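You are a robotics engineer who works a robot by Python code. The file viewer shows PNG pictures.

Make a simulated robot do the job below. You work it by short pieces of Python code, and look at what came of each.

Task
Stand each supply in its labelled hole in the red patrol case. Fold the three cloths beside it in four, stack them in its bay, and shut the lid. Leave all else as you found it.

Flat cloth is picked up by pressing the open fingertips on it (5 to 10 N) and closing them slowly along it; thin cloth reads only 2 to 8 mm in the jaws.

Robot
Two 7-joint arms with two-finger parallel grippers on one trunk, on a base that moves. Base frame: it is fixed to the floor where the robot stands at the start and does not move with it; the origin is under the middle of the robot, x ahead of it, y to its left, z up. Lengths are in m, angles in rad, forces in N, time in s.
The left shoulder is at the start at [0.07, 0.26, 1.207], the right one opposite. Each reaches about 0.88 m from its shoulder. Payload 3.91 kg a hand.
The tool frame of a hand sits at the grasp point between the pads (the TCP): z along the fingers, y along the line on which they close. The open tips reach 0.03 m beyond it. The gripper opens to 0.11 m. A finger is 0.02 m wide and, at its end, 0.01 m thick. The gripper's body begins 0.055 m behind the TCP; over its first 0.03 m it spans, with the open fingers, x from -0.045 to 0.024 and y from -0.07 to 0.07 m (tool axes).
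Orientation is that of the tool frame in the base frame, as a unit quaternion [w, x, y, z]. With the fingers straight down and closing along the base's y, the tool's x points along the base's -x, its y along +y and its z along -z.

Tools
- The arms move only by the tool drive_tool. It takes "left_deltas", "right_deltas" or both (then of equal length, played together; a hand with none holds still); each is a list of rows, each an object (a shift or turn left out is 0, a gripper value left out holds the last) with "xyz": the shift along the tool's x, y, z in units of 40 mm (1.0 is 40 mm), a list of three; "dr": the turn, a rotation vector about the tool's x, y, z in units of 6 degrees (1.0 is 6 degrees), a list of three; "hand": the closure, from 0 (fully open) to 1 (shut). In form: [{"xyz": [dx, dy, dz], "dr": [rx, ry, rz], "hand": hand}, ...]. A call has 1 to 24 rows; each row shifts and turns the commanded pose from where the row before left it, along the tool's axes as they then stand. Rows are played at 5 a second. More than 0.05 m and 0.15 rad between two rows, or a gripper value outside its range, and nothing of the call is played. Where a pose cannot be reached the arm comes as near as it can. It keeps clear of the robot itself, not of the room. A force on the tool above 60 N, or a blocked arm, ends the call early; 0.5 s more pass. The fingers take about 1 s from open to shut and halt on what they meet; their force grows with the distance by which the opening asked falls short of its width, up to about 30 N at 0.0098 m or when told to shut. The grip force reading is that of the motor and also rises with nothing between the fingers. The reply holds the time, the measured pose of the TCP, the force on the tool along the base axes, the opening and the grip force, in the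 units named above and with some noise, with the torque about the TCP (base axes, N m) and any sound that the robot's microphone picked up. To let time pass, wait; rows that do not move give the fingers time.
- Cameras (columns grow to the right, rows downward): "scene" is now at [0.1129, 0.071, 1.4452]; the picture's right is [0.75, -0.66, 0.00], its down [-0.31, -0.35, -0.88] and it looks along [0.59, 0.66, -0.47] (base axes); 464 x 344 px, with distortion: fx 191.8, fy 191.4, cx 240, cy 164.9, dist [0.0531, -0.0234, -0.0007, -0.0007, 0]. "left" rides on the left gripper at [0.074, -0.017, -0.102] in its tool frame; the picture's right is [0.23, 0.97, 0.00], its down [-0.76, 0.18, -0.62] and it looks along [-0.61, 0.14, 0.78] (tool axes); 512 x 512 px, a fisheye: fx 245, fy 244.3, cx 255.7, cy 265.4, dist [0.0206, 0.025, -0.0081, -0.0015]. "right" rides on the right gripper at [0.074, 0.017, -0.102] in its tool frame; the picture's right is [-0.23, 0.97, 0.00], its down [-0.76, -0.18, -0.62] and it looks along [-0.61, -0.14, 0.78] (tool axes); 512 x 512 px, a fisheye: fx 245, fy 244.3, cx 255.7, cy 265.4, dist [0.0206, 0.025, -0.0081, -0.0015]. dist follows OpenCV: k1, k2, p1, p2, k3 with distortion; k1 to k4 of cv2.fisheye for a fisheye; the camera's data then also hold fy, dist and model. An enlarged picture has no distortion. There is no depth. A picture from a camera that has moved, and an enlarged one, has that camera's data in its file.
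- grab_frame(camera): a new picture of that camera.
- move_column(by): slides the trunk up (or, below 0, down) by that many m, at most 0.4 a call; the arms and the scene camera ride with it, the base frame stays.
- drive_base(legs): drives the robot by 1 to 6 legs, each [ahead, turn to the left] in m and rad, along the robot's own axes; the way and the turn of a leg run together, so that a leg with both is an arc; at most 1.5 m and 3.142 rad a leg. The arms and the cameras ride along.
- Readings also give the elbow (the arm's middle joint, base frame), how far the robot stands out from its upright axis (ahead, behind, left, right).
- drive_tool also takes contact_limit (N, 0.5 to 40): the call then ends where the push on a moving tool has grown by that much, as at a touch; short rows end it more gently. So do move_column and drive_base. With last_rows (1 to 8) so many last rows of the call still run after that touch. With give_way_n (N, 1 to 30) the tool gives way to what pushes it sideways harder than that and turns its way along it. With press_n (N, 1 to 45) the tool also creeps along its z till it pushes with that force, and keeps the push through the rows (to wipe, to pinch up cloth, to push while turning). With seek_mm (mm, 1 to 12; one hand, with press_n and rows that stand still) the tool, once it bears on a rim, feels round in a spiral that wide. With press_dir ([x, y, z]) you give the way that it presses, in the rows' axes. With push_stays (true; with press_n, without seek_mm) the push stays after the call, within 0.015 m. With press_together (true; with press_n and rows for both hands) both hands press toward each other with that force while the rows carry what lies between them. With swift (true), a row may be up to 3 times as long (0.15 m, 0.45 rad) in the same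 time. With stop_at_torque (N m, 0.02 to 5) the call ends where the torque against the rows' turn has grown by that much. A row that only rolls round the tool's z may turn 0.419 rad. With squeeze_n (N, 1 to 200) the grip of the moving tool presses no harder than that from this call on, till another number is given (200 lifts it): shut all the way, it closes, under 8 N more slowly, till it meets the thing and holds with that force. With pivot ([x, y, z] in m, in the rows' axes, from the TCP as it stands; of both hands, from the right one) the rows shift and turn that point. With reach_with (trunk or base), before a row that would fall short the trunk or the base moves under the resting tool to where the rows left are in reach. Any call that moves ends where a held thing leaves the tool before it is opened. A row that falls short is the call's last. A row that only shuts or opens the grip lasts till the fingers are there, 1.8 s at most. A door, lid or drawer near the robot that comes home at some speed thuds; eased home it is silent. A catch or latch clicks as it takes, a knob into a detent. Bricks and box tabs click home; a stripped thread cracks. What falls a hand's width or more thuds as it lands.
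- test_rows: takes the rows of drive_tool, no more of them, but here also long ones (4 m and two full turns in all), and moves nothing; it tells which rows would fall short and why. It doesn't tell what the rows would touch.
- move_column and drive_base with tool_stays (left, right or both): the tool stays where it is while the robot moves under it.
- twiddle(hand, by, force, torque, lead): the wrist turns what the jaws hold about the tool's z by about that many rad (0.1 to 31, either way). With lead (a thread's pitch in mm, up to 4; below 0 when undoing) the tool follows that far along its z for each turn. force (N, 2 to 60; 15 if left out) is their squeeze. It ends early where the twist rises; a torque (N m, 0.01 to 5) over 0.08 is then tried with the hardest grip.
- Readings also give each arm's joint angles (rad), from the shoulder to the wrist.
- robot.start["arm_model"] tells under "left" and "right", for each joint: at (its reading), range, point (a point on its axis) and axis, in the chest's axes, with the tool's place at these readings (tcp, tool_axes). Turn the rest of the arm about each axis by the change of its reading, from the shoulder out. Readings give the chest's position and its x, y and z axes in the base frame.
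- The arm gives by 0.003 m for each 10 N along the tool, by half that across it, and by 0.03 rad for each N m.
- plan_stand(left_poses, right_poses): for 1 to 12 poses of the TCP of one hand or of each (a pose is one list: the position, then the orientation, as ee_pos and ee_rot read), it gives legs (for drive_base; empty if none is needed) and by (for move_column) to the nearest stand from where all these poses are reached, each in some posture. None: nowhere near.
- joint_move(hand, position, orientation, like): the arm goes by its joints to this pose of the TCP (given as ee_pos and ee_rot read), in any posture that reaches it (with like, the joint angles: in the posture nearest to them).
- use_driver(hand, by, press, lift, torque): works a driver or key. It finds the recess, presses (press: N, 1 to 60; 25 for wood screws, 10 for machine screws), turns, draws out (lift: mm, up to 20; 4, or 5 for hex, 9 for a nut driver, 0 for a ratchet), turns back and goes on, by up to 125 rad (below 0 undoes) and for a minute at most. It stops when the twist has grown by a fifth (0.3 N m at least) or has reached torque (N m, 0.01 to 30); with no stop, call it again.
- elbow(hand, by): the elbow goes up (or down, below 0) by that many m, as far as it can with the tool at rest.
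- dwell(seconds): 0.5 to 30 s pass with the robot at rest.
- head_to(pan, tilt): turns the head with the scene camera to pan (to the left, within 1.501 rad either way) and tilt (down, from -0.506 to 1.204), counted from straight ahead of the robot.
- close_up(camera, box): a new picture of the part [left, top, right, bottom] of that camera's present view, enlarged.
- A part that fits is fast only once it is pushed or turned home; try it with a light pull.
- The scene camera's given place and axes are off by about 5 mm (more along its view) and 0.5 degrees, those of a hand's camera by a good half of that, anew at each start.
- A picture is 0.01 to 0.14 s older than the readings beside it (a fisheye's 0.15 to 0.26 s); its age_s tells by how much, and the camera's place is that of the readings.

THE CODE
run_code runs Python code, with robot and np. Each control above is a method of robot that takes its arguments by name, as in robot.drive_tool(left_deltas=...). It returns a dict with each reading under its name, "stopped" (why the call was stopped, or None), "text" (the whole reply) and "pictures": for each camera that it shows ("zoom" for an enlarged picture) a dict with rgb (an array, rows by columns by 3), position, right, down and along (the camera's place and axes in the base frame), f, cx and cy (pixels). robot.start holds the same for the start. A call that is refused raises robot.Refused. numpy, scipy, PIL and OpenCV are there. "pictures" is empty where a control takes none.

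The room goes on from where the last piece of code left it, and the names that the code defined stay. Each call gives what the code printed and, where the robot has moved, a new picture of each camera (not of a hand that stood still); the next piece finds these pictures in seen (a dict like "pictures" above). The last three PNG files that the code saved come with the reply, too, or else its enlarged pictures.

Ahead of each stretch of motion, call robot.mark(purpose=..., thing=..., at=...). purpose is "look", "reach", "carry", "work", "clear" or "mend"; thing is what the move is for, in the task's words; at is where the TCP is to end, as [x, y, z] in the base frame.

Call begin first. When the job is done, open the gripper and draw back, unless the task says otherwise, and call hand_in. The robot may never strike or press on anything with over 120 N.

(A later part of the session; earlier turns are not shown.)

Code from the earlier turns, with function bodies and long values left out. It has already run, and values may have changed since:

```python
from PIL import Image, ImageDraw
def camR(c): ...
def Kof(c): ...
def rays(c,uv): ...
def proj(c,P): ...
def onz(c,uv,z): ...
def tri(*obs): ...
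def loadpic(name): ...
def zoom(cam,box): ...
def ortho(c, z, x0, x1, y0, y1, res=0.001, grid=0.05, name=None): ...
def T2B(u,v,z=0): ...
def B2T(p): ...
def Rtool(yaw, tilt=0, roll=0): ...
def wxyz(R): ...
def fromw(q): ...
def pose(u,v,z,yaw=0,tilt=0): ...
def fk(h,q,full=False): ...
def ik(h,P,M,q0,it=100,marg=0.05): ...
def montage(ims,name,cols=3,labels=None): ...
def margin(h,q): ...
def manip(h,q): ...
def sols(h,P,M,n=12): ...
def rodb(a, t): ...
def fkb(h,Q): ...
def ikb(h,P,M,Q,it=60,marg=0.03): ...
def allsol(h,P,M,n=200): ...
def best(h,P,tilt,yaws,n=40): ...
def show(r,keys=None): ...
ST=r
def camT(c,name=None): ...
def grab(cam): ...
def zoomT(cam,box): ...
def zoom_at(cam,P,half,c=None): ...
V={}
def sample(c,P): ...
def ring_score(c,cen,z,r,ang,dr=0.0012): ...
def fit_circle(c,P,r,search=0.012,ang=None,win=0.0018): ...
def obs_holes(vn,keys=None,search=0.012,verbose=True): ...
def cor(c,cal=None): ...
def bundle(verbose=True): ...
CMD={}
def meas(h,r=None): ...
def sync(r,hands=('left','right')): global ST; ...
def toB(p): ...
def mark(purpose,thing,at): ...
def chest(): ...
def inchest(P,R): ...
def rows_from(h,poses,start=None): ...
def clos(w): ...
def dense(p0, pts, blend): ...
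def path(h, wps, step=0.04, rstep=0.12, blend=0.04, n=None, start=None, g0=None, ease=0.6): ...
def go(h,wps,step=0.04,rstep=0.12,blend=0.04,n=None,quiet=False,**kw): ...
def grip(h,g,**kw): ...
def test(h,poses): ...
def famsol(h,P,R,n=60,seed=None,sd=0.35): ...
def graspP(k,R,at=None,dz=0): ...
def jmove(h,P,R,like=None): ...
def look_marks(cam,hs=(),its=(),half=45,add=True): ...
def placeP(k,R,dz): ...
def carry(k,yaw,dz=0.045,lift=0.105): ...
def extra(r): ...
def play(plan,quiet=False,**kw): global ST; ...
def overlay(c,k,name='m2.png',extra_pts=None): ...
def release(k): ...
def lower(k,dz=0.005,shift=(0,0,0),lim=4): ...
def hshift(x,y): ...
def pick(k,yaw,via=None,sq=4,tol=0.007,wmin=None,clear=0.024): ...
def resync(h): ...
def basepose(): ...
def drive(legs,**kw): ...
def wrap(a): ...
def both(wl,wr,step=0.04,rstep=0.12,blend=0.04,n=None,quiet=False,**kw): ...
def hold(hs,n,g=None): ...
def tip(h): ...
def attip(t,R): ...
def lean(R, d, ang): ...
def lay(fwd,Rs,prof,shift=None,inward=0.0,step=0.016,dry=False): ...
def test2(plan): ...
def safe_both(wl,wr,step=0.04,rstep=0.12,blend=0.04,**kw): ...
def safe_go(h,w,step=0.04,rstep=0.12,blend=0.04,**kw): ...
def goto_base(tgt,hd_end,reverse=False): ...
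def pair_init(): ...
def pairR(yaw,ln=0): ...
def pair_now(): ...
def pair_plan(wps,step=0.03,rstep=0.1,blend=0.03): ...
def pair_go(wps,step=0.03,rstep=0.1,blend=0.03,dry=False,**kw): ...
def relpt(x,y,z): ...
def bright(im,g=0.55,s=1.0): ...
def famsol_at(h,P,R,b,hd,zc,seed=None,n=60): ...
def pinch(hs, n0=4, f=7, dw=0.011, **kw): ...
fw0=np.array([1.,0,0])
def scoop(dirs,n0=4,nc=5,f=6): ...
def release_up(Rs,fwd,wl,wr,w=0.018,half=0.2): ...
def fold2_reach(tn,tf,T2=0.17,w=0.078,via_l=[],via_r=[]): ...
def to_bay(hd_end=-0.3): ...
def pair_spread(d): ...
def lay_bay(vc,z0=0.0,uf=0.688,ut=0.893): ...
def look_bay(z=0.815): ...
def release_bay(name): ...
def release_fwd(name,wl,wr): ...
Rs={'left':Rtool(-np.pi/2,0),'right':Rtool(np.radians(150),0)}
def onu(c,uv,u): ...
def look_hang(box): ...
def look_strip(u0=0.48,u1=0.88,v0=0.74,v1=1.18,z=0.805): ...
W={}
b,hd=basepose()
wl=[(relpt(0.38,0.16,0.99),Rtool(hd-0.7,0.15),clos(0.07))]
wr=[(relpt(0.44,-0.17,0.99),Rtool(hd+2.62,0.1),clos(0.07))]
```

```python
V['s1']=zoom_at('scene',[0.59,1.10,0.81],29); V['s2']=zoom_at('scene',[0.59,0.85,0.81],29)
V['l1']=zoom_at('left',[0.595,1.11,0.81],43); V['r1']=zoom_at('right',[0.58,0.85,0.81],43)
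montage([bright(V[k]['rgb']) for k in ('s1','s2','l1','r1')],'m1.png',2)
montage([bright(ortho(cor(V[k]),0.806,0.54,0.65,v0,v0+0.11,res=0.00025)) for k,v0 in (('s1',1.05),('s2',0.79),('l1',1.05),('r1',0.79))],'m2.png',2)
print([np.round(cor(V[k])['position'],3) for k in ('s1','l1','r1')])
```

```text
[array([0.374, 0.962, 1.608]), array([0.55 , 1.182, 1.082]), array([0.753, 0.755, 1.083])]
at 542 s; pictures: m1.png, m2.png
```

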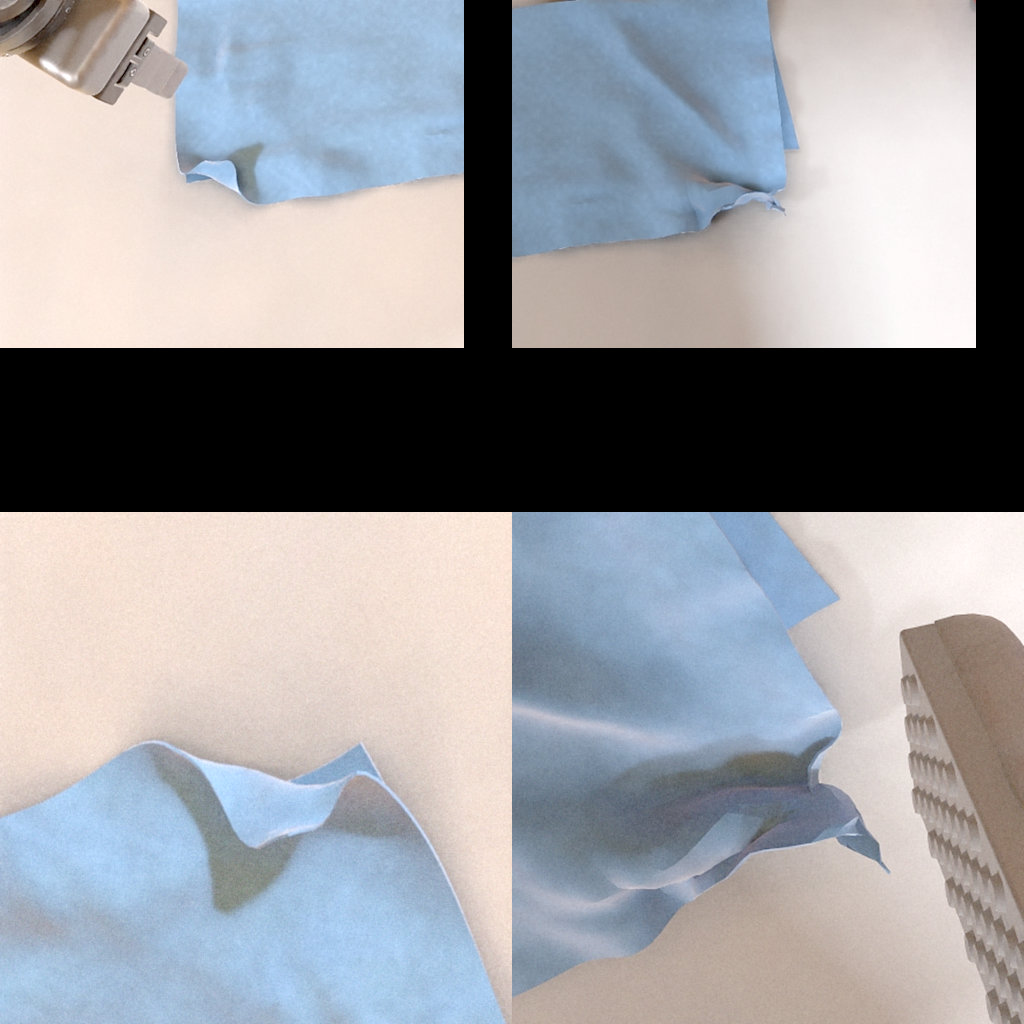

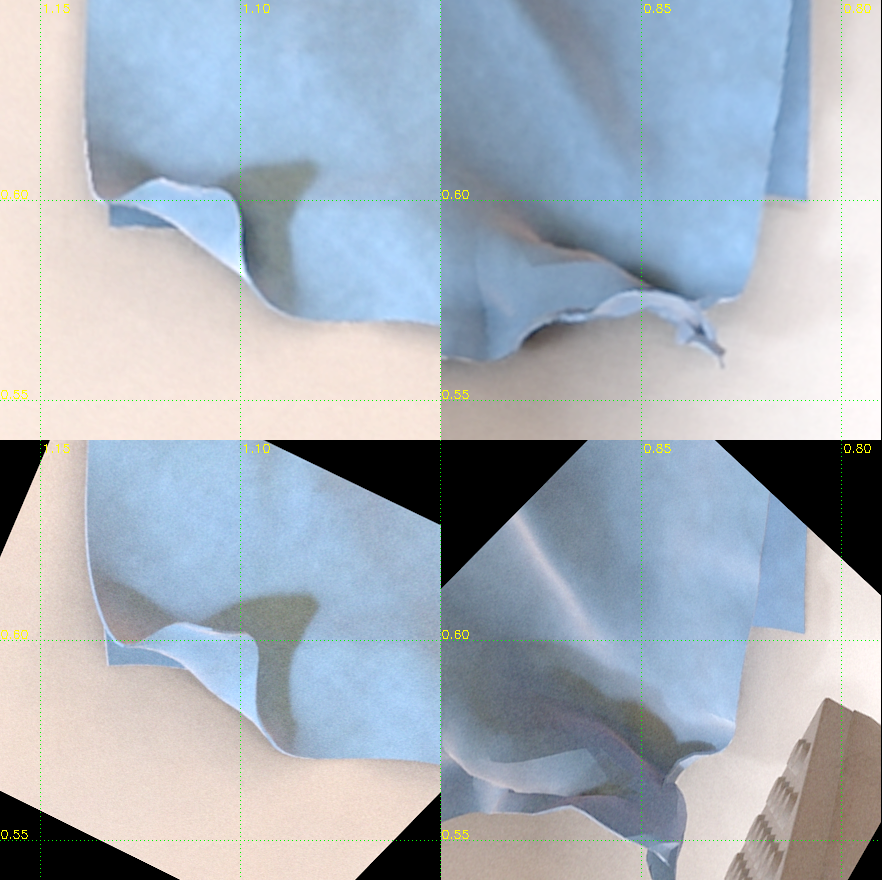

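```python
s1,s2_,l1,r1=[cor(V[k]) for k in ('s1','s2','l1','r1')]
print(tri((s1,[233,163]),(l1,[255,336]))); print(tri((s1,[207,161]),(l1,[320,314]))); print(tri((s1,[186,175]),(l1,[365,262]))); print(tri((s1,[258,203]),(l1,[155,230])))
print(tri((s2_,[273,215]),(r1,[376,361]))); print(tri((s2_,[263,200]),(r1,[346,308]))); print(tri((s2_,[240,194]),(r1,[248,340]))); print(tri((s2_,[272,189]),(r1,[328,215])));print(tri((s2_,[286,149]),(r1,[327,86])))
```

```text
(array([0.5995, 1.1001, 0.8119]), [0.0011, 0.0011])
(array([0.6031, 1.117 , 0.8126]), [0.0003, 0.0003])
(array([0.5984, 1.1317, 0.8091]), [0.0009, 0.0009])
(array([0.5728, 1.0874, 0.8003]), [0.0001, 0.0001])
(array([0.5519, 0.8352, 0.8353]), [0.0007, 0.0007])
(array([0.5637, 0.836 , 0.8262]), [0.0012, 0.0012])
(array([0.5717, 0.854 , 0.8286]), [0.0029, 0.0029])
(array([0.5749, 0.8271, 0.808 ]), [0.0009, 0.0009])
(array([0.6004, 0.8093, 0.8036]), [0.0005, 0.0005])
at 542 s; pictures: none, as the robot has not moved
```

```python
Rs={'left':Rtool(np.radians(-112),0),'right':Rtool(np.radians(95),0)}
tL=np.array([0.594,1.104,0.8055]); tR=np.array([0.568,0.843,0.812])
mark('mend','first fold of the blue cloth',attip(tR,Rs['right']))
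ok=safe_both([(attip(tL+[0,0.005,0.07],Rs['left']),Rs['left'],clos(0.036)),(attip(tL,Rs['left']),Rs['left'],None)],[(attip(tR+[0.005,-0.003,0.07],Rs['right']),Rs['right'],clos(0.05)),(attip(tR,Rs['right']),Rs['right'],None)],step=0.025,blend=0.03)
montage([bright(zoomT('left',[170,140,360,330])['rgb']),bright(zoomT('right',[160,140,350,330])['rgb'])],'m1.png',2)
```

```text
left at [0.596  1.1042 0.8348] err [ 2.   0.2 -0.7] 0.003 F [-0.3 -0.4 -0.7] open 0.037 0.0 q [ 1.08  0.25 -2.09  1.68 -0.97 -0.54  0.99]
right at [0.5685 0.8433 0.8414] err [ 0.5  0.3 -0.6] 0.007 F [-1.3 -0.2  0.4] open 0.0502 0.1 q [ 1.    0.32 -1.99  1.78 -1.08 -0.64  1.33]
at 546 s; pictures: scene, right, left, m1.png
```

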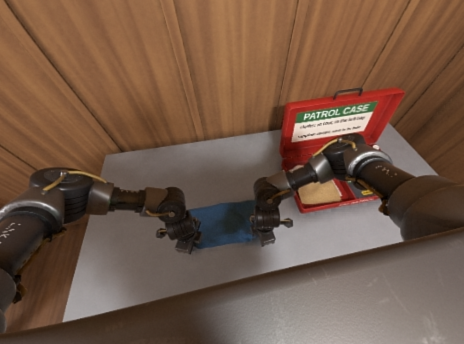

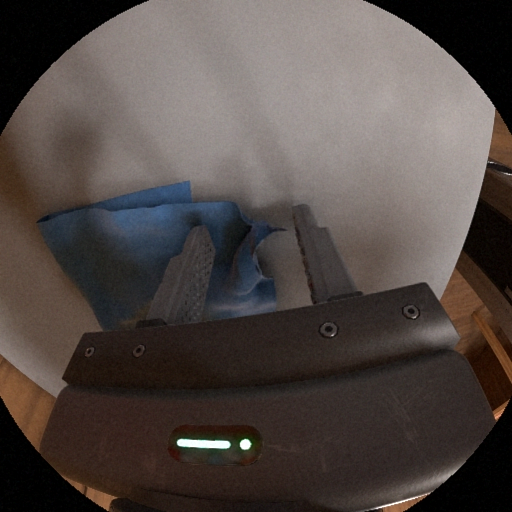

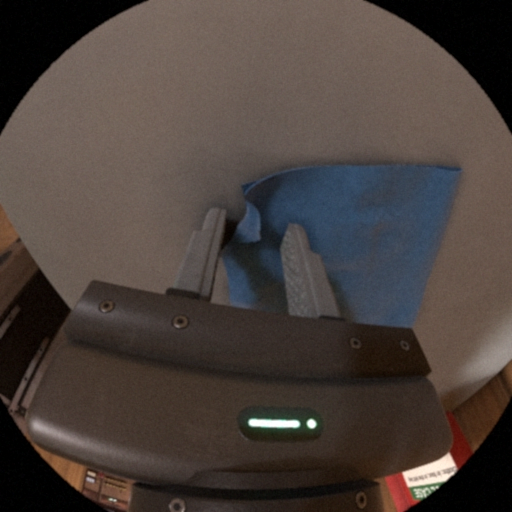

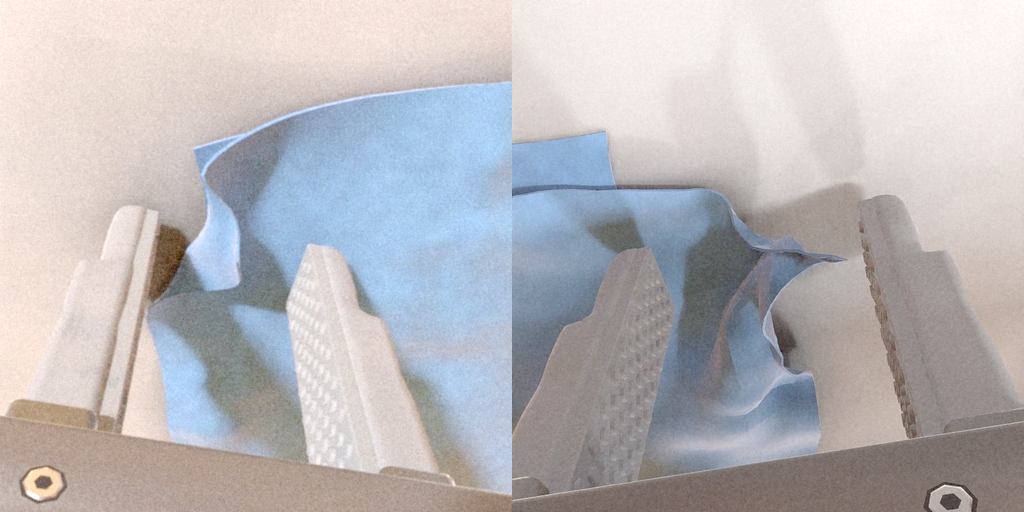

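```python
plan={'left':[(CMD['left'][0],CMD['left'][1],g) for g in (clos(0.025),clos(0.014),1.0)],'right':[(CMD['right'][0],CMD['right'][1],g) for g in (clos(0.032),clos(0.015),1.0)]}
play(plan,squeeze_n=200)
if min(ST['left_opening'],ST['right_opening'])>0.0005:
    Rs={'left':Rtool(np.radians(-100),0),'right':Rtool(np.radians(95),0)}
    W={h:[(attip(np.array([u,v,0.862]),Rs[h]),Rs[h],None)] for h,u,v in (('left',0.625,1.106),('right',0.607,0.841))}
    safe_both(W['left'],W['right'],step=0.016)
montage([bright(zoomT('left',[170,140,360,330])['rgb']),bright(zoomT('right',[160,140,350,330])['rgb'])],'m1.png',2)
V['zs']=zoom_at('scene',[0.65,0.97,0.82],45); Image.fromarray(np.array(bright(V['zs']['rgb']))).resize((928,696),Image.BICUBIC).save('m2.png')
```

```text
left at [0.5958 1.1043 0.8351] err [ 1.8  0.3 -0.4] 0.002 F [-0.1 -0.5  0.4] open 0.0023 30.1 q [ 1.08  0.25 -2.09  1.68 -0.97 -0.54  1.  ]
right at [0.5682 0.8434 0.8419] err [ 0.2  0.4 -0.1] 0.004 F [-0.9 -0.2  0.5] open 0.0023 7.0 q [ 1.    0.32 -1.98  1.78 -1.08 -0.65  1.34]
left at [0.627  1.106  0.8915] err [ 2.   0.  -0.5] 0.002 F [ 0.2 -0.6 -0.9] open 0.0023 29.8 q [ 1.18  0.29 -1.98  1.77 -1.12 -0.48  1.26]
right at [0.6078 0.8411 0.8913] err [ 0.8  0.1 -0.7] 0.004 F [-1.  -0.1  0. ] open 0.0023 7.0 q [ 1.13  0.33 -1.94  1.84 -1.17 -0.54  1.4 ]
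at 554 s; pictures: scene, right, left, m1.png, m2.png
```

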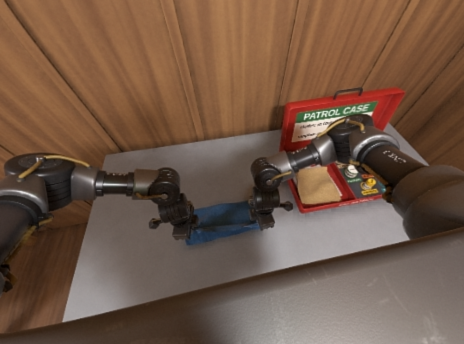

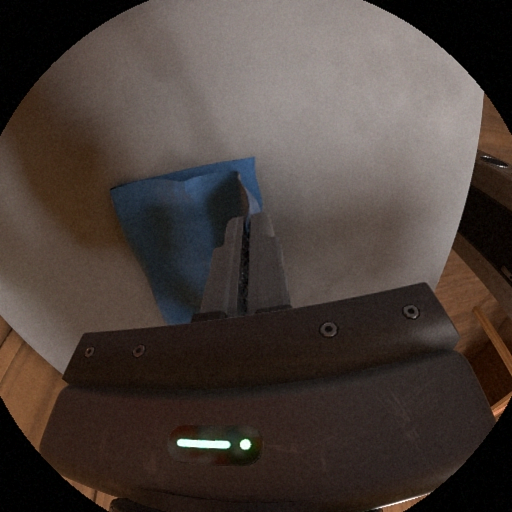

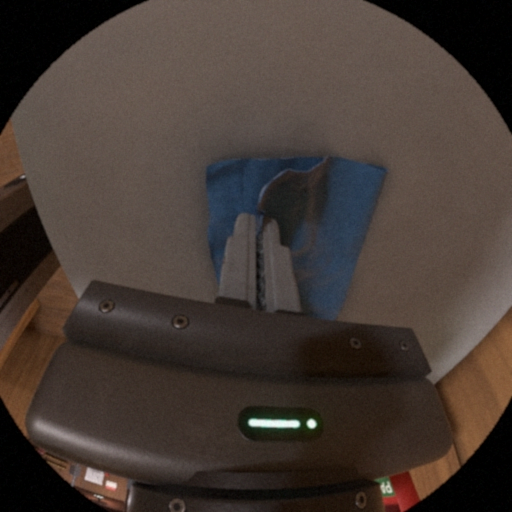

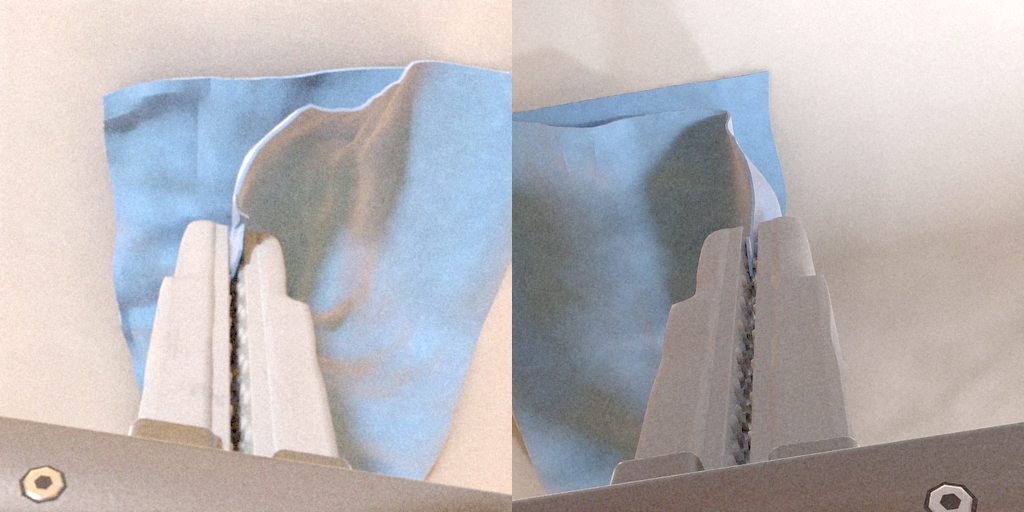

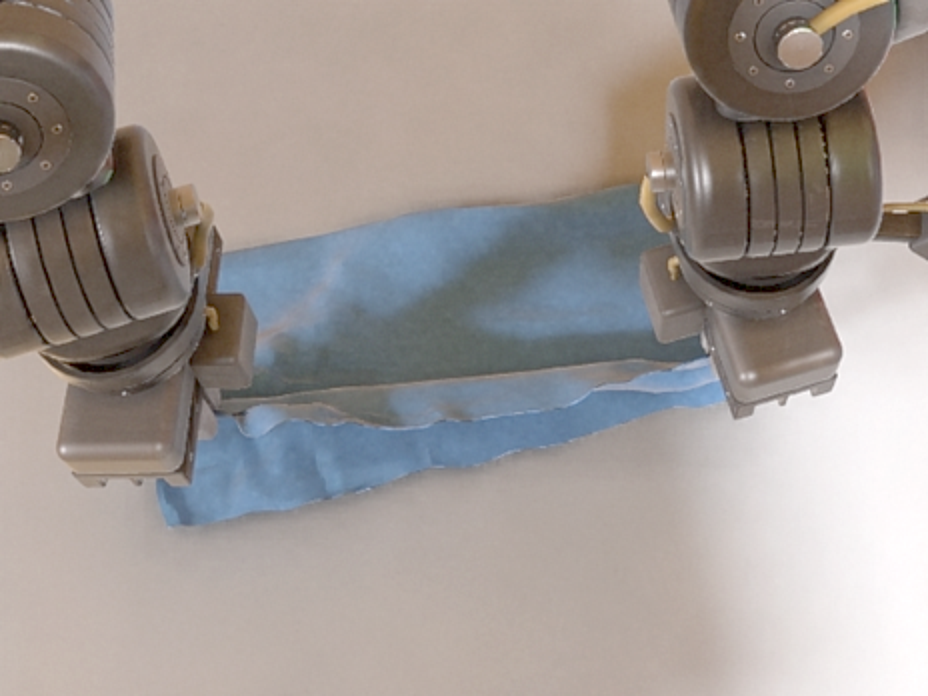

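```python
def arc(prof,vs,step=0.017):
    W={h:[(attip(np.array([u,vs[h],z]),lean(Rs[h],fw0,a)),lean(Rs[h],fw0,a),None) for u,z,a in prof] for h in vs}
    return safe_both(W['left'],W['right'],step=step,blend=0.025)
vs={'left':1.106,'right':0.839}
mark('mend','first fold of the blue cloth',[0.61,0.839,0.842])
ok=arc(((0.68,0.918,0.03),(0.75,0.932,0.08),(0.82,0.91,0.15),(0.873,0.856,0.2)),vs,0.02)
if ok: ok=arc(((0.828,0.897,0.2),(0.757,0.919,0.22),(0.69,0.90,0.26)),vs)
def look_sides():
    V['zl']=zoom_at('left',[0.68,1.11,0.81],110); V['zr']=zoom_at('right',[0.68,0.83,0.81],110); V['zs']=zoom_at('scene',[0.67,0.97,0.82],48)
    montage([bright(V['zl']['rgb']),bright(V['zr']['rgb'])],'m2.png',2)
    montage([bright(ortho(cor(V['zl']),0.805,0.55,0.80,1.03,1.17,res=0.0005)),bright(ortho(cor(V['zs']),0.806,0.55,0.80,0.77,1.17,res=0.0005)),bright(ortho(cor(V['zr']),0.805,0.55,0.80,0.77,0.91,res=0.0005))],'m1.png',3)
look_sides()
```

```text
left at [0.8695 1.106  0.8842] err [ 2.4 -0.  -1.2] 0.006 F [-0.  -1.1 -0.3] open 0.0023 30.2 q [ 1.23  0.07 -2.02  0.86 -0.87 -0.13  0.68]
right at [0.8674 0.8389 0.8843] err [ 0.4 -0.1 -1.1] 0.004 F [-0.9 -0.4  0.7] open 0.0023 7.2 q [ 1.21  0.14 -1.92  0.92 -0.91 -0.2   0.74]
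left at [0.6844 1.106  0.9282] err [ 2.1  0.  -0.8] 0.004 F [-0.3 -0.7 -0.9] open 0.0023 30.6 q [ 1.26  0.29 -2.    1.84 -1.11 -0.67  1.32]
right at [0.6824 0.8387 0.9279] err [ 0.2 -0.3 -1.1] 0.003 F [-1.  -0.4  0.6] open 0.0023 7.0 q [ 1.22  0.35 -1.94  1.87 -1.16 -0.71  1.4 ]
at 561 s; pictures: scene, right, left, m2.png
```

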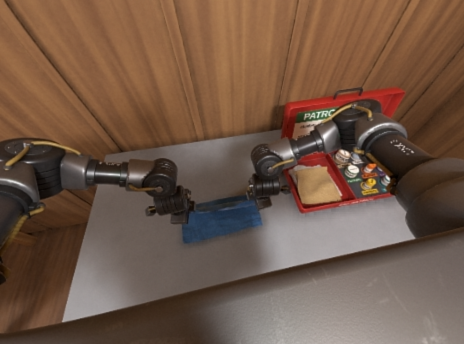

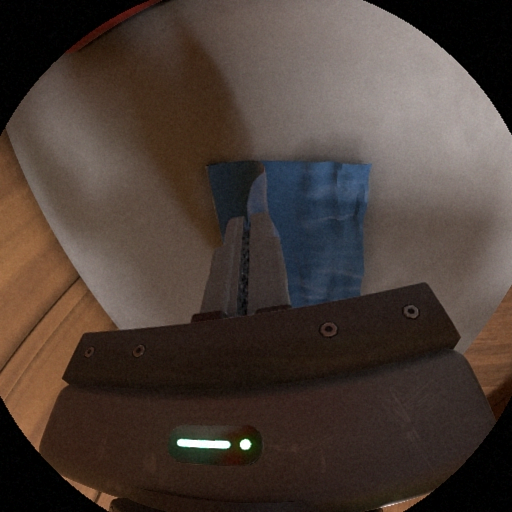

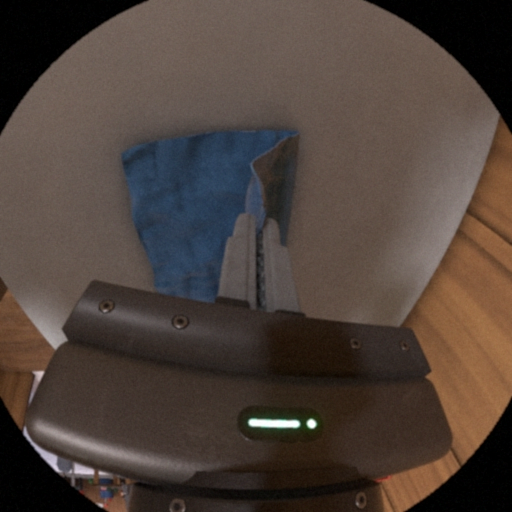

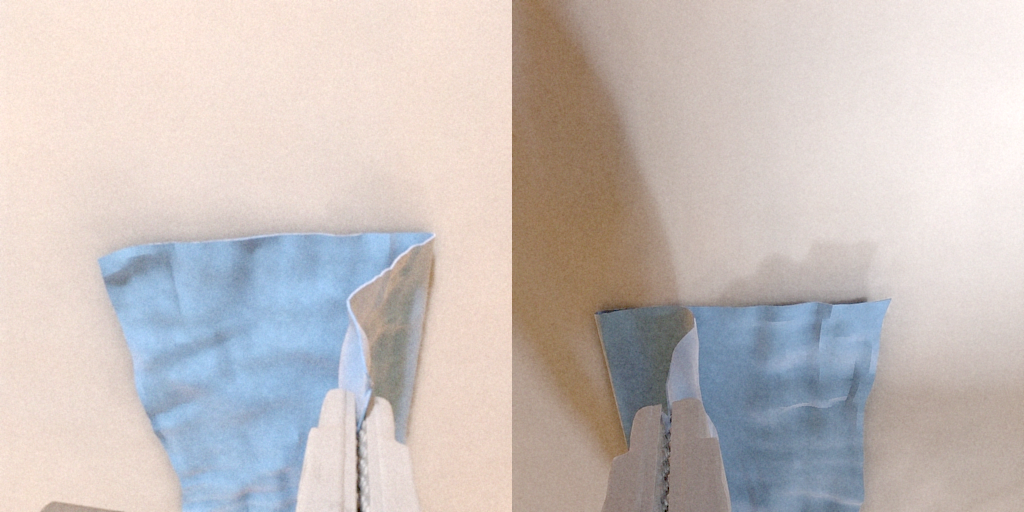

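```python
zl,zr=cor(V['zl']),cor(V['zr'])
print('left',onz(zl,[[100,258],[434,235]],0.804)); print('right',onz(zr,[[890-512,298],[595-512,313]],0.804))
Image.fromarray(np.array(bright(ortho(cor(V['zs']),0.806,0.53,0.80,0.77,1.17,res=0.0004)))).save('m1.png')
```

```text
left [[0.5948 1.1389 0.804 ]
 [0.7582 1.1507 0.804 ]]
right [[0.6068 0.8269 0.804 ]
 [0.7628 0.8225 0.804 ]]
at 561 s; pictures: m1.png
```

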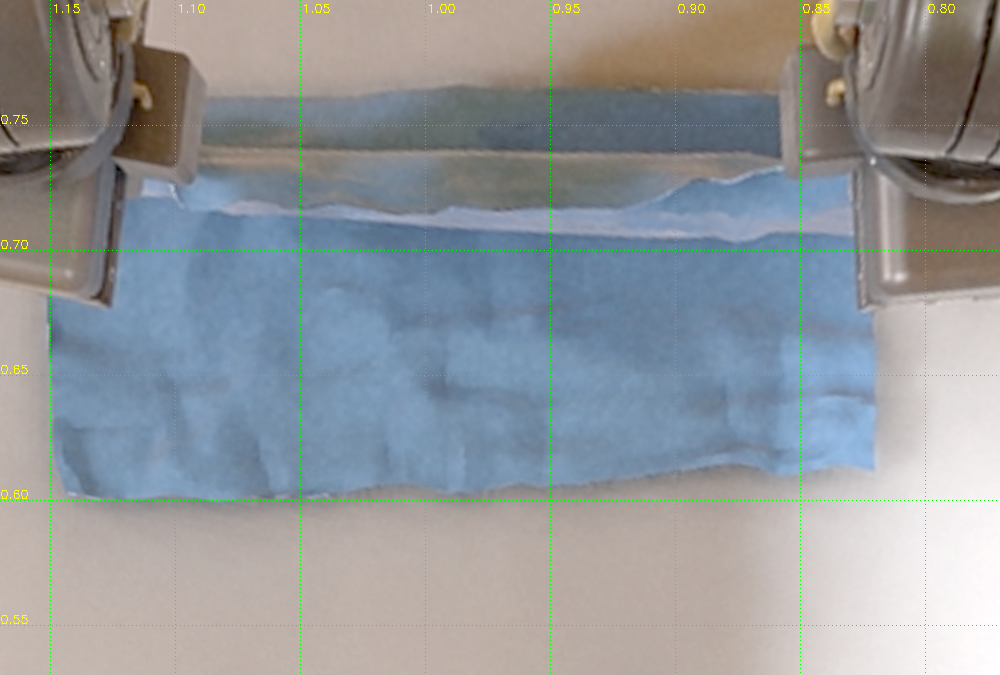

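```python
vs={'left':1.121,'right':0.853}
ok=arc(((0.653,0.863,0.34),(0.626,0.813,0.45)),vs,0.014)
V['zl']=zoomT('left',[170,110,390,330]); V['zr']=zoomT('right',[120,110,340,330]); V['zs']=zoom_at('scene',[0.67,0.98,0.82],45)
montage([bright(V['zl']['rgb']),bright(V['zr']['rgb'])],'m2.png',2)
Image.fromarray(np.array(bright(ortho(cor(V['zs']),0.806,0.54,0.80,0.78,1.18,res=0.0004)))).save('m1.png')
```

```text
left at [0.6147 1.1208 0.839 ] err [ 1.7 -0.2 -1. ] 0.005 F [ 0.3 -0.9 -0.9] open 0.0023 30.1 q [ 1.04  0.28 -2.23  1.81 -0.74 -1.12  1.17]
right at [0.6127 0.853  0.8391] err [-0.3 -0.  -0.9] 0.003 F [-1.  -0.5  1.2] open 0.0023 7.3 q [ 0.99  0.26 -2.15  1.79 -0.87 -1.14  1.34]
at 563 s; pictures: scene, right, left, m2.png, m1.png
```

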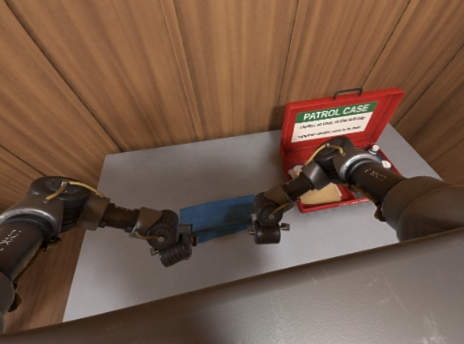

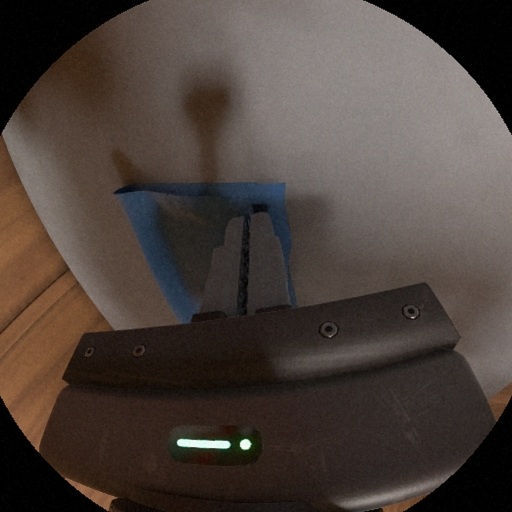

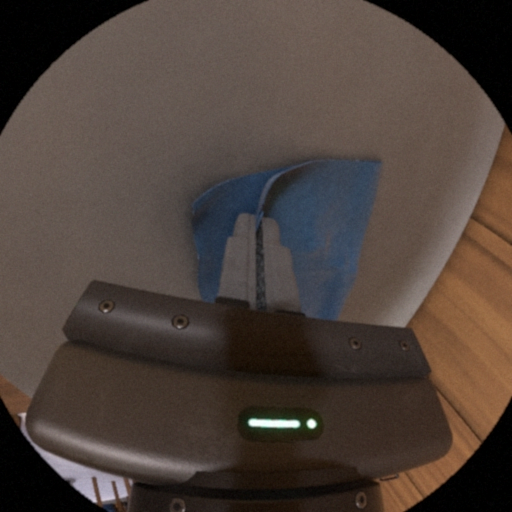

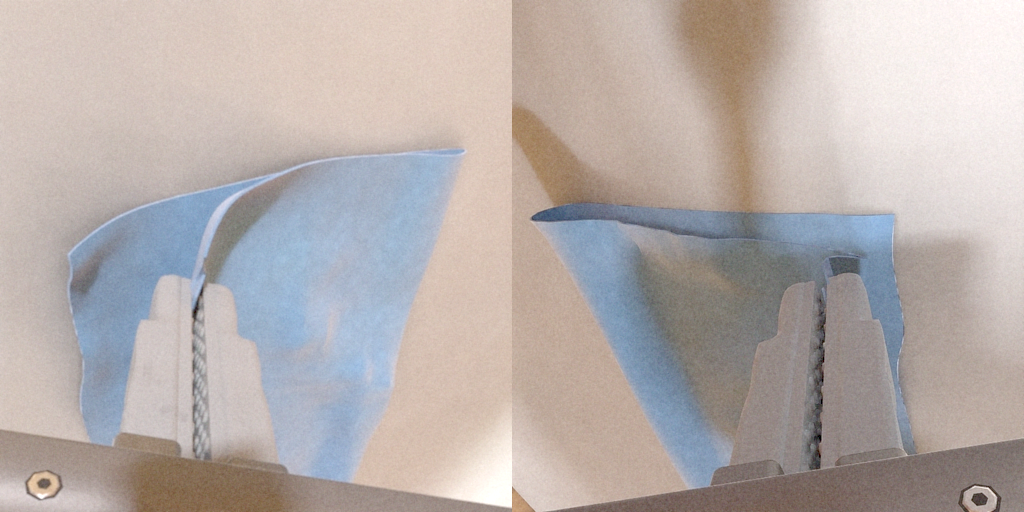

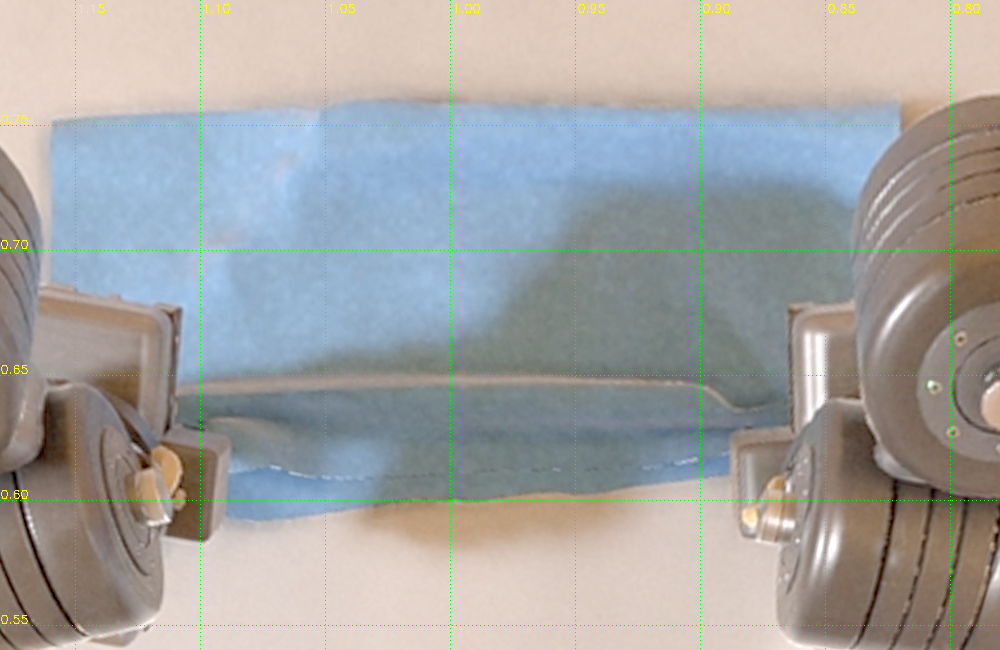

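```python
b,hd=basepose()
wl=[(relpt(0.38,0.16,0.99),Rtool(hd-0.7,0.15),clos(0.07))]; wr=[(relpt(0.44,-0.17,0.99),Rtool(hd+2.5,0.1),clos(0.07))]
mark('clear','blue cloth',wr[0][0])
play(hold(['left','right'],1,clos(0.014)),quiet=True)
W={}
for h in ('left','right'):
    p,R=CMD[h]; W[h]=[(p+[-0.022,0,0.003],R,None),(p+[-0.028,0,0.05],lean(Rs[h],fw0,0.3),None)]
print(safe_both(W['left']+wl,W['right']+wr,step=0.025,blend=0.015))
V['zs']=zoom_at('scene',[0.67,0.98,0.82],45)
Image.fromarray(np.array(bright(ortho(cor(V['zs']),0.806,0.54,0.80,0.78,1.18,res=0.0004)))).save('m1.png')
V['zl']=zoom_at('left',[0.65,1.05,0.81],100); V['zr']=zoom_at('right',[0.65,0.88,0.81],100)
montage([bright(V['zl']['rgb']),bright(V['zr']['rgb'])],'m2.png',2)
```

```text
left at [0.6305 1.1408 0.989 ] err [ 2.4  0.4 -1. ] 0.004 F [-0.3 -0.3 -1. ] open 0.0711 0.1 q [ 1.31  0.48 -1.88  2.14 -1.22 -0.55  2.46]
right at [0.6926 0.8113 0.9895] err [ 0.3  0.2 -0.5] 0.004 F [-0.8 -0.1 -0.2] open 0.0701 0.1 q [ 1.44  0.44 -1.98  1.83 -1.11 -0.13  0.44]
True
at 568 s; pictures: scene, right, left, m1.png, m2.png
```

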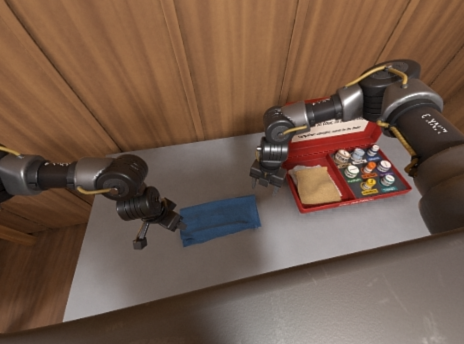

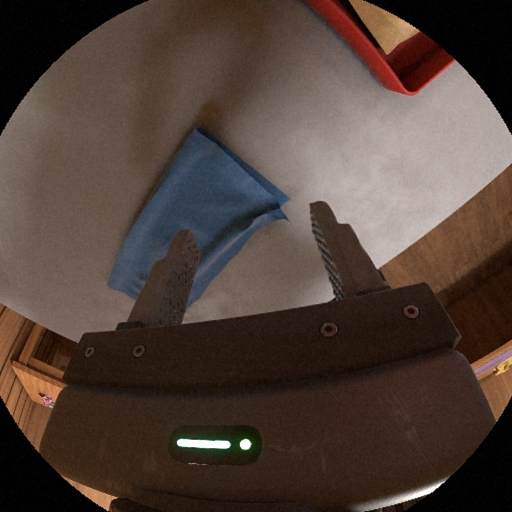

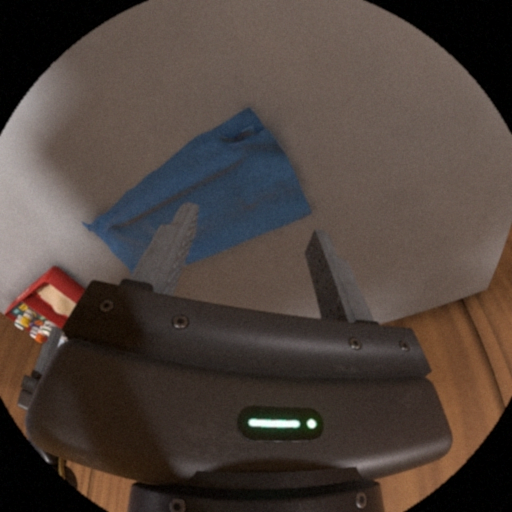

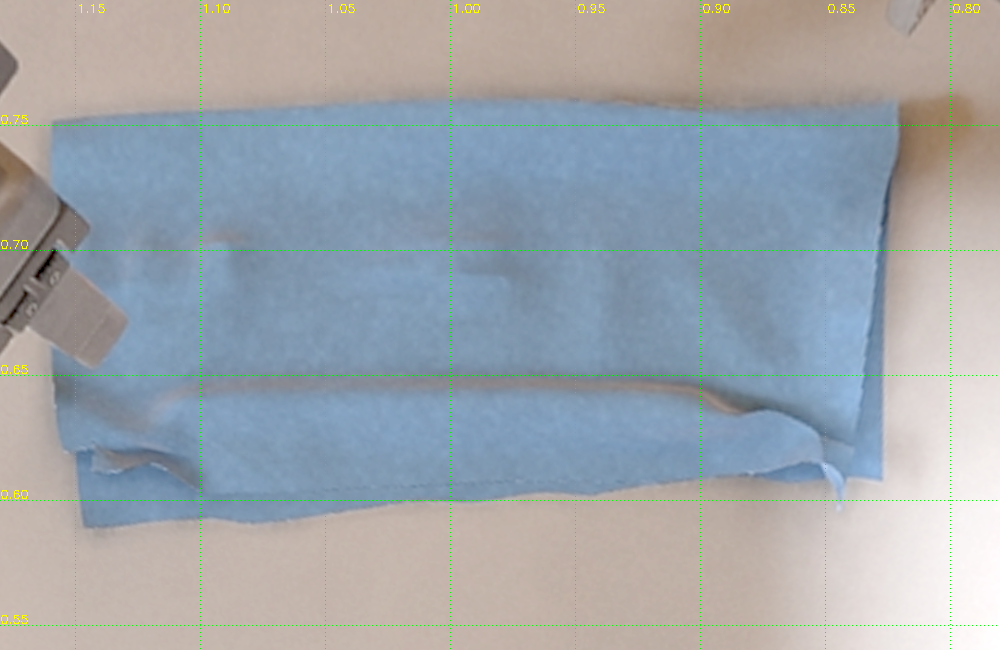

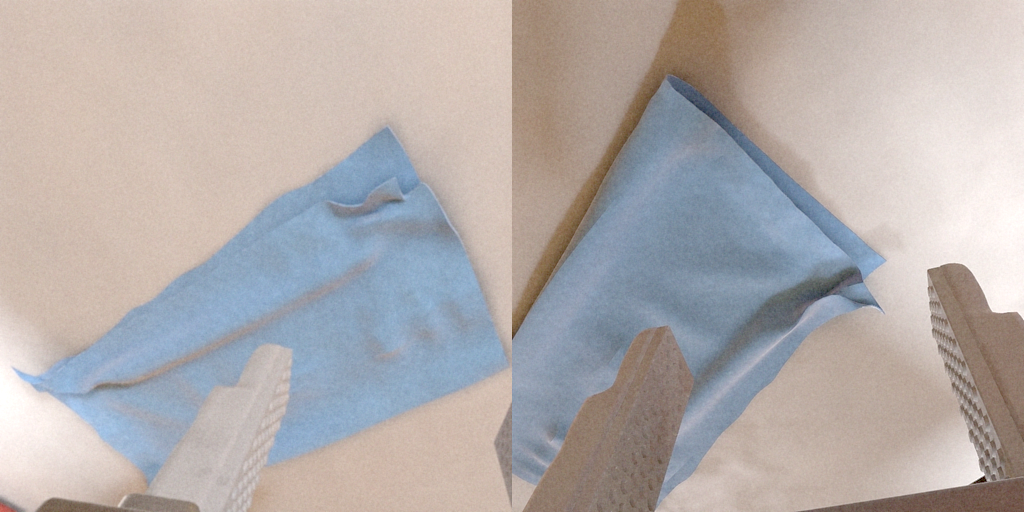

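```python
from scipy.optimize import fsolve
def simlegs(legs,b=None,hd=None,n=20):
    if b is None: b,hd=basepose()
    p=np.array(b,float); T=[]
    for a,t in legs:
        for i in range(n):
            p=p+a/n*np.array([np.cos(hd+t/n/2),np.sin(hd+t/n/2)]); hd+=t/n; T.append((p[0],p[1],hd))
    return np.array(T)
tgt=np.array([0.295,0.752]); b,hd=basepose()
for t1 in (1.45,1.6):
    f=lambda x: simlegs([[-0.04,t1],[x[0],0],[x[1],0.55-hd-t1]])[-1,:2]-tgt
    x=fsolve(f,[-0.3,0.1]); legs=[[-0.04,t1],[x[0],0],[x[1],0.55-hd-t1]]; T=simlegs(legs); print(np.round(legs,3),(T[:,0]+0.12*np.abs(np.sin(T[:,2]))).max())
tn=np.array([0.634,0.990,0.805]); tf=np.array([0.737,0.990,0.805])
for h,t,R in (('left',tn,Rtool(0,0.17)),('right',tf,Rtool(np.pi,0.17))): print(h,famsol_at(h,attip(t,R),R,tgt,0.55,1.408))
```

```text
[[-0.04   1.45 ]
 [-0.38   0.   ]
 [ 0.219 -0.913]] 0.35772246747167896
[[-0.04   1.6  ]
 [-0.305  0.   ]
 [ 0.127 -1.063]] 0.3581306310948483
left (np.float64(0.51), array([ 1.  ,  0.11, -1.89,  1.44, -0.95, -0.63,  2.24]))
right (np.float64(0.27), array([ 1.13, -0.13, -2.12,  0.73, -0.94,  0.2 , -0.02]))
at 568 s; pictures: none, as the robot has not moved
```

```python
mark('reach','blue cloth',[0.737,0.99,0.835])
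drive(legs); sync(robot.dwell(seconds=0.5)); print(basepose(),tip('left'),tip('right'))
V['zs']=zoom_at('scene',[0.67,0.98,0.82],48)
Image.fromarray(np.array(bright(ortho(cor(V['zs']),0.806,0.54,0.80,0.78,1.18,res=0.0004)))).save('m1.png')
```

```text
base (array([0.298 , 0.7533]), np.float64(0.5755081408266063)) None []
(array([0.2978, 0.7535]), np.float64(0.5753691046765429)) [0.536  1.095  0.9593] [0.7565 0.8509 0.9594]
at 577 s; pictures: scene, right, left, m1.png
```

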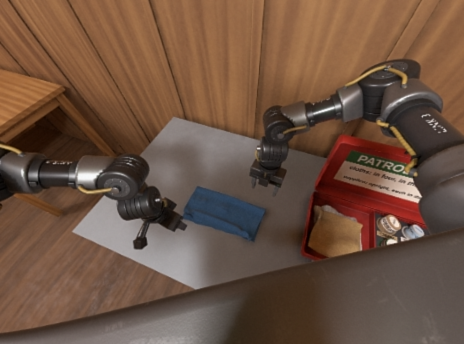

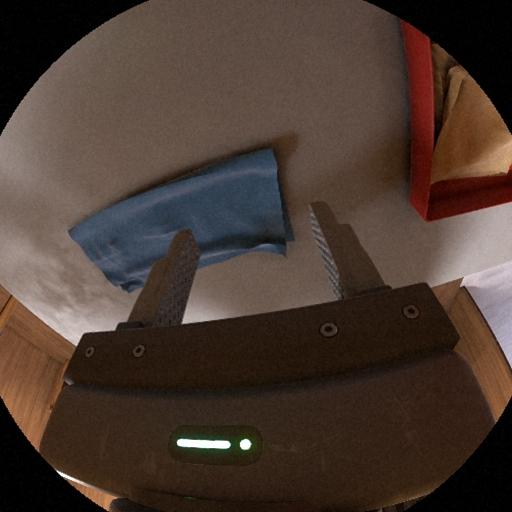

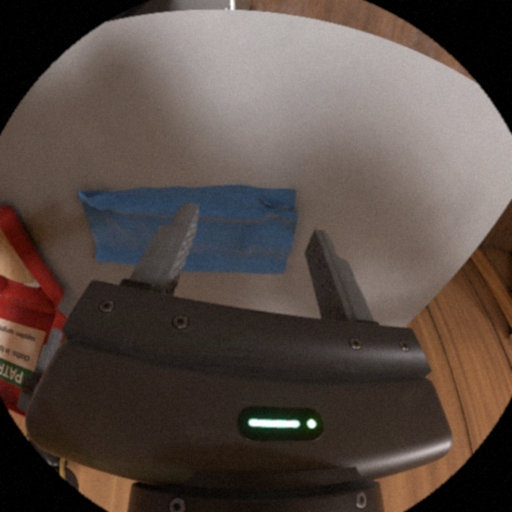

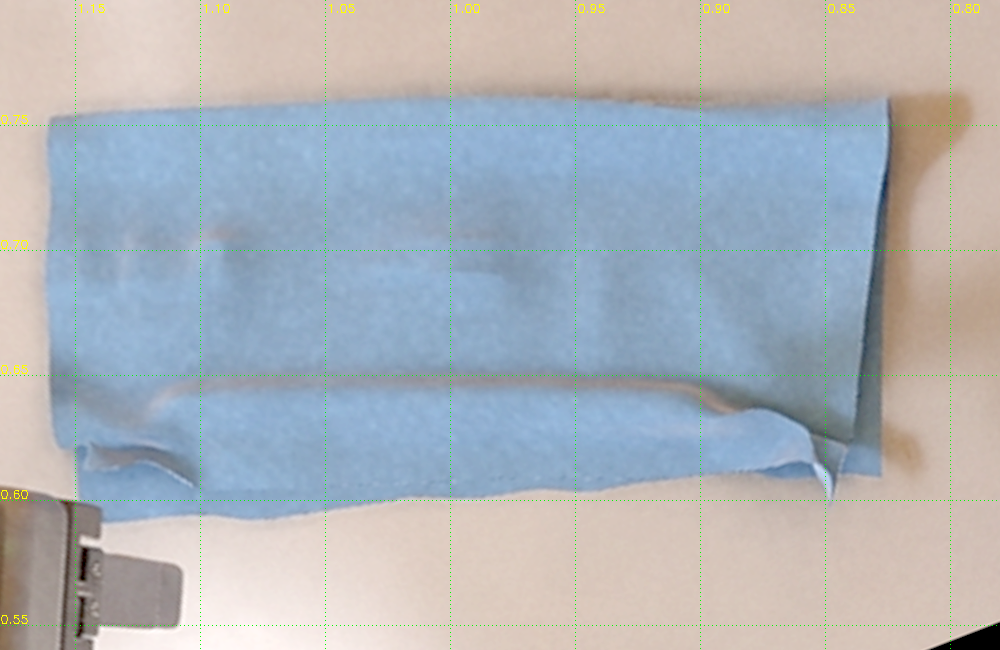

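```python
tn=np.array([0.634,0.992,0.805]); tf=np.array([0.737,0.992,0.805])
ok,R2=fold2_reach(tn,tf); print(ok)
montage([bright(grab('left')['rgb']),bright(grab('right')['rgb'])],'m2.png',2)
```

```text
left at [0.6286 0.993  0.8345] err [-0.3  1.  -0.1] 0.005 F [-0.1 -0.5 -0.8] open 0.0781 0.1 q [ 1.03  0.08 -1.96  1.43 -0.92 -0.59  2.25]
right at [0.7416 0.9922 0.8349] err [-0.5  0.2  0.3] 0.003 F [-0.6 -0.3 -0.3] open 0.0762 0.0 q [ 1.14 -0.08 -2.09  0.8  -0.93  0.16  0.  ]
True
at 580 s; pictures: scene, right, left, m2.png
```

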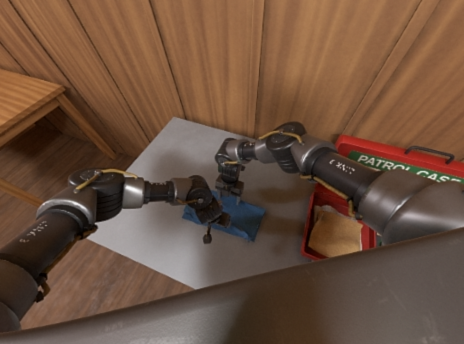

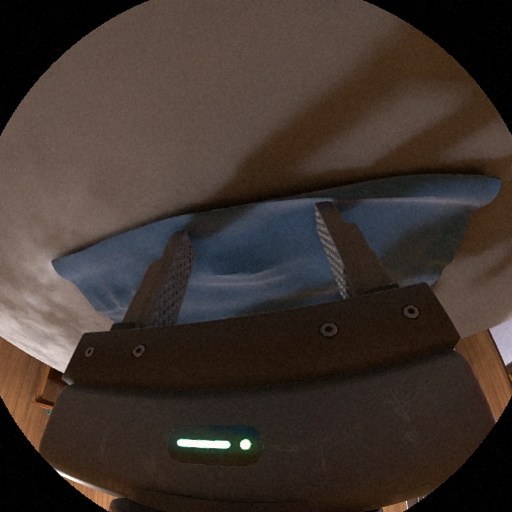

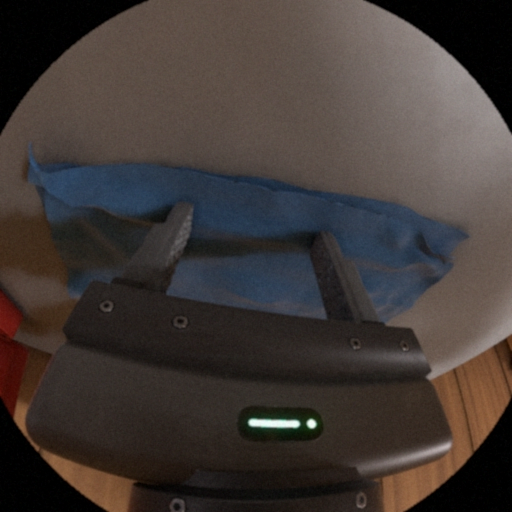

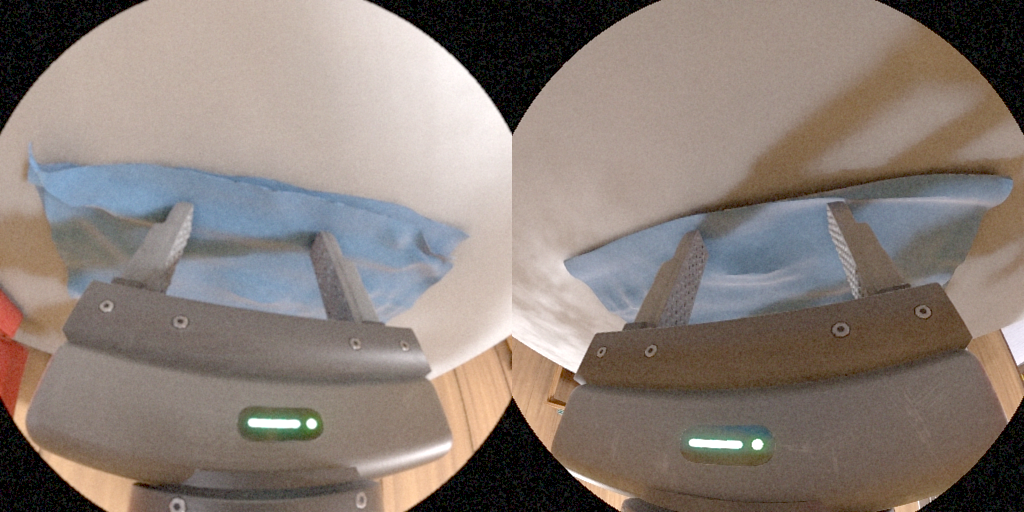

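```python
mark('work','fold the blue cloth in four',[0.742,0.992,0.925])
pinch(['left','right'],n0=6,f=8,dw=0.009)
for h in ('left','right'): CMD[h]=(meas(h)[0]-[0,0,0.002],R2[h])
if min(ST['left_opening'],ST['right_opening'])>0.002:
    safe_both([(CMD['left'][0]+[0,0,0.09],None,None)],[(CMD['right'][0]+[0,0,0.09],None,None)],step=0.015)
montage([bright(zoomT('left',[150,110,370,330])['rgb']),bright(zoomT('right',[140,110,360,330])['rgb'])],'m2.png',2)
V['zs']=zoom_at('scene',[0.68,0.99,0.84],40); Image.fromarray(np.array(bright(V['zs']['rgb']))).resize((928,696),Image.BICUBIC).save('m1.png')
```

```text
left at [0.6302 0.9914 0.8329] err [ 1.3 -0.6 -1.7] 0.008 F [-0.7 -1.   9.1] open 0.0068 4.2 q [ 1.02  0.08 -1.95  1.42 -0.91 -0.59  2.24]
right at [0.7399 0.9925 0.8327] err [-2.2  0.5 -1.9] 0.004 F [-0.9  0.3  8.1] open 0.0063 3.1 q [ 1.13 -0.1  -2.09  0.78 -0.94  0.16 -0.01]
left at [0.6296 0.9927 0.9192] err [-0.6  1.2 -1.7] 0.002 F [ 0.3 -0.4 -1.1] open 0.003 29.4 q [ 1.15  0.1  -1.85  1.67 -1.18 -0.59  2.5 ]
right at [0.7407 0.9923 0.9191] err [ 0.8 -0.2 -1.6] 0.004 F [-1.  -0.2 -0.6] open 0.0029 29.8 q [ 1.28  0.03 -1.96  1.14 -1.07  0.07  0.14]
at 597 s; pictures: scene, right, left, m2.png, m1.png
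```

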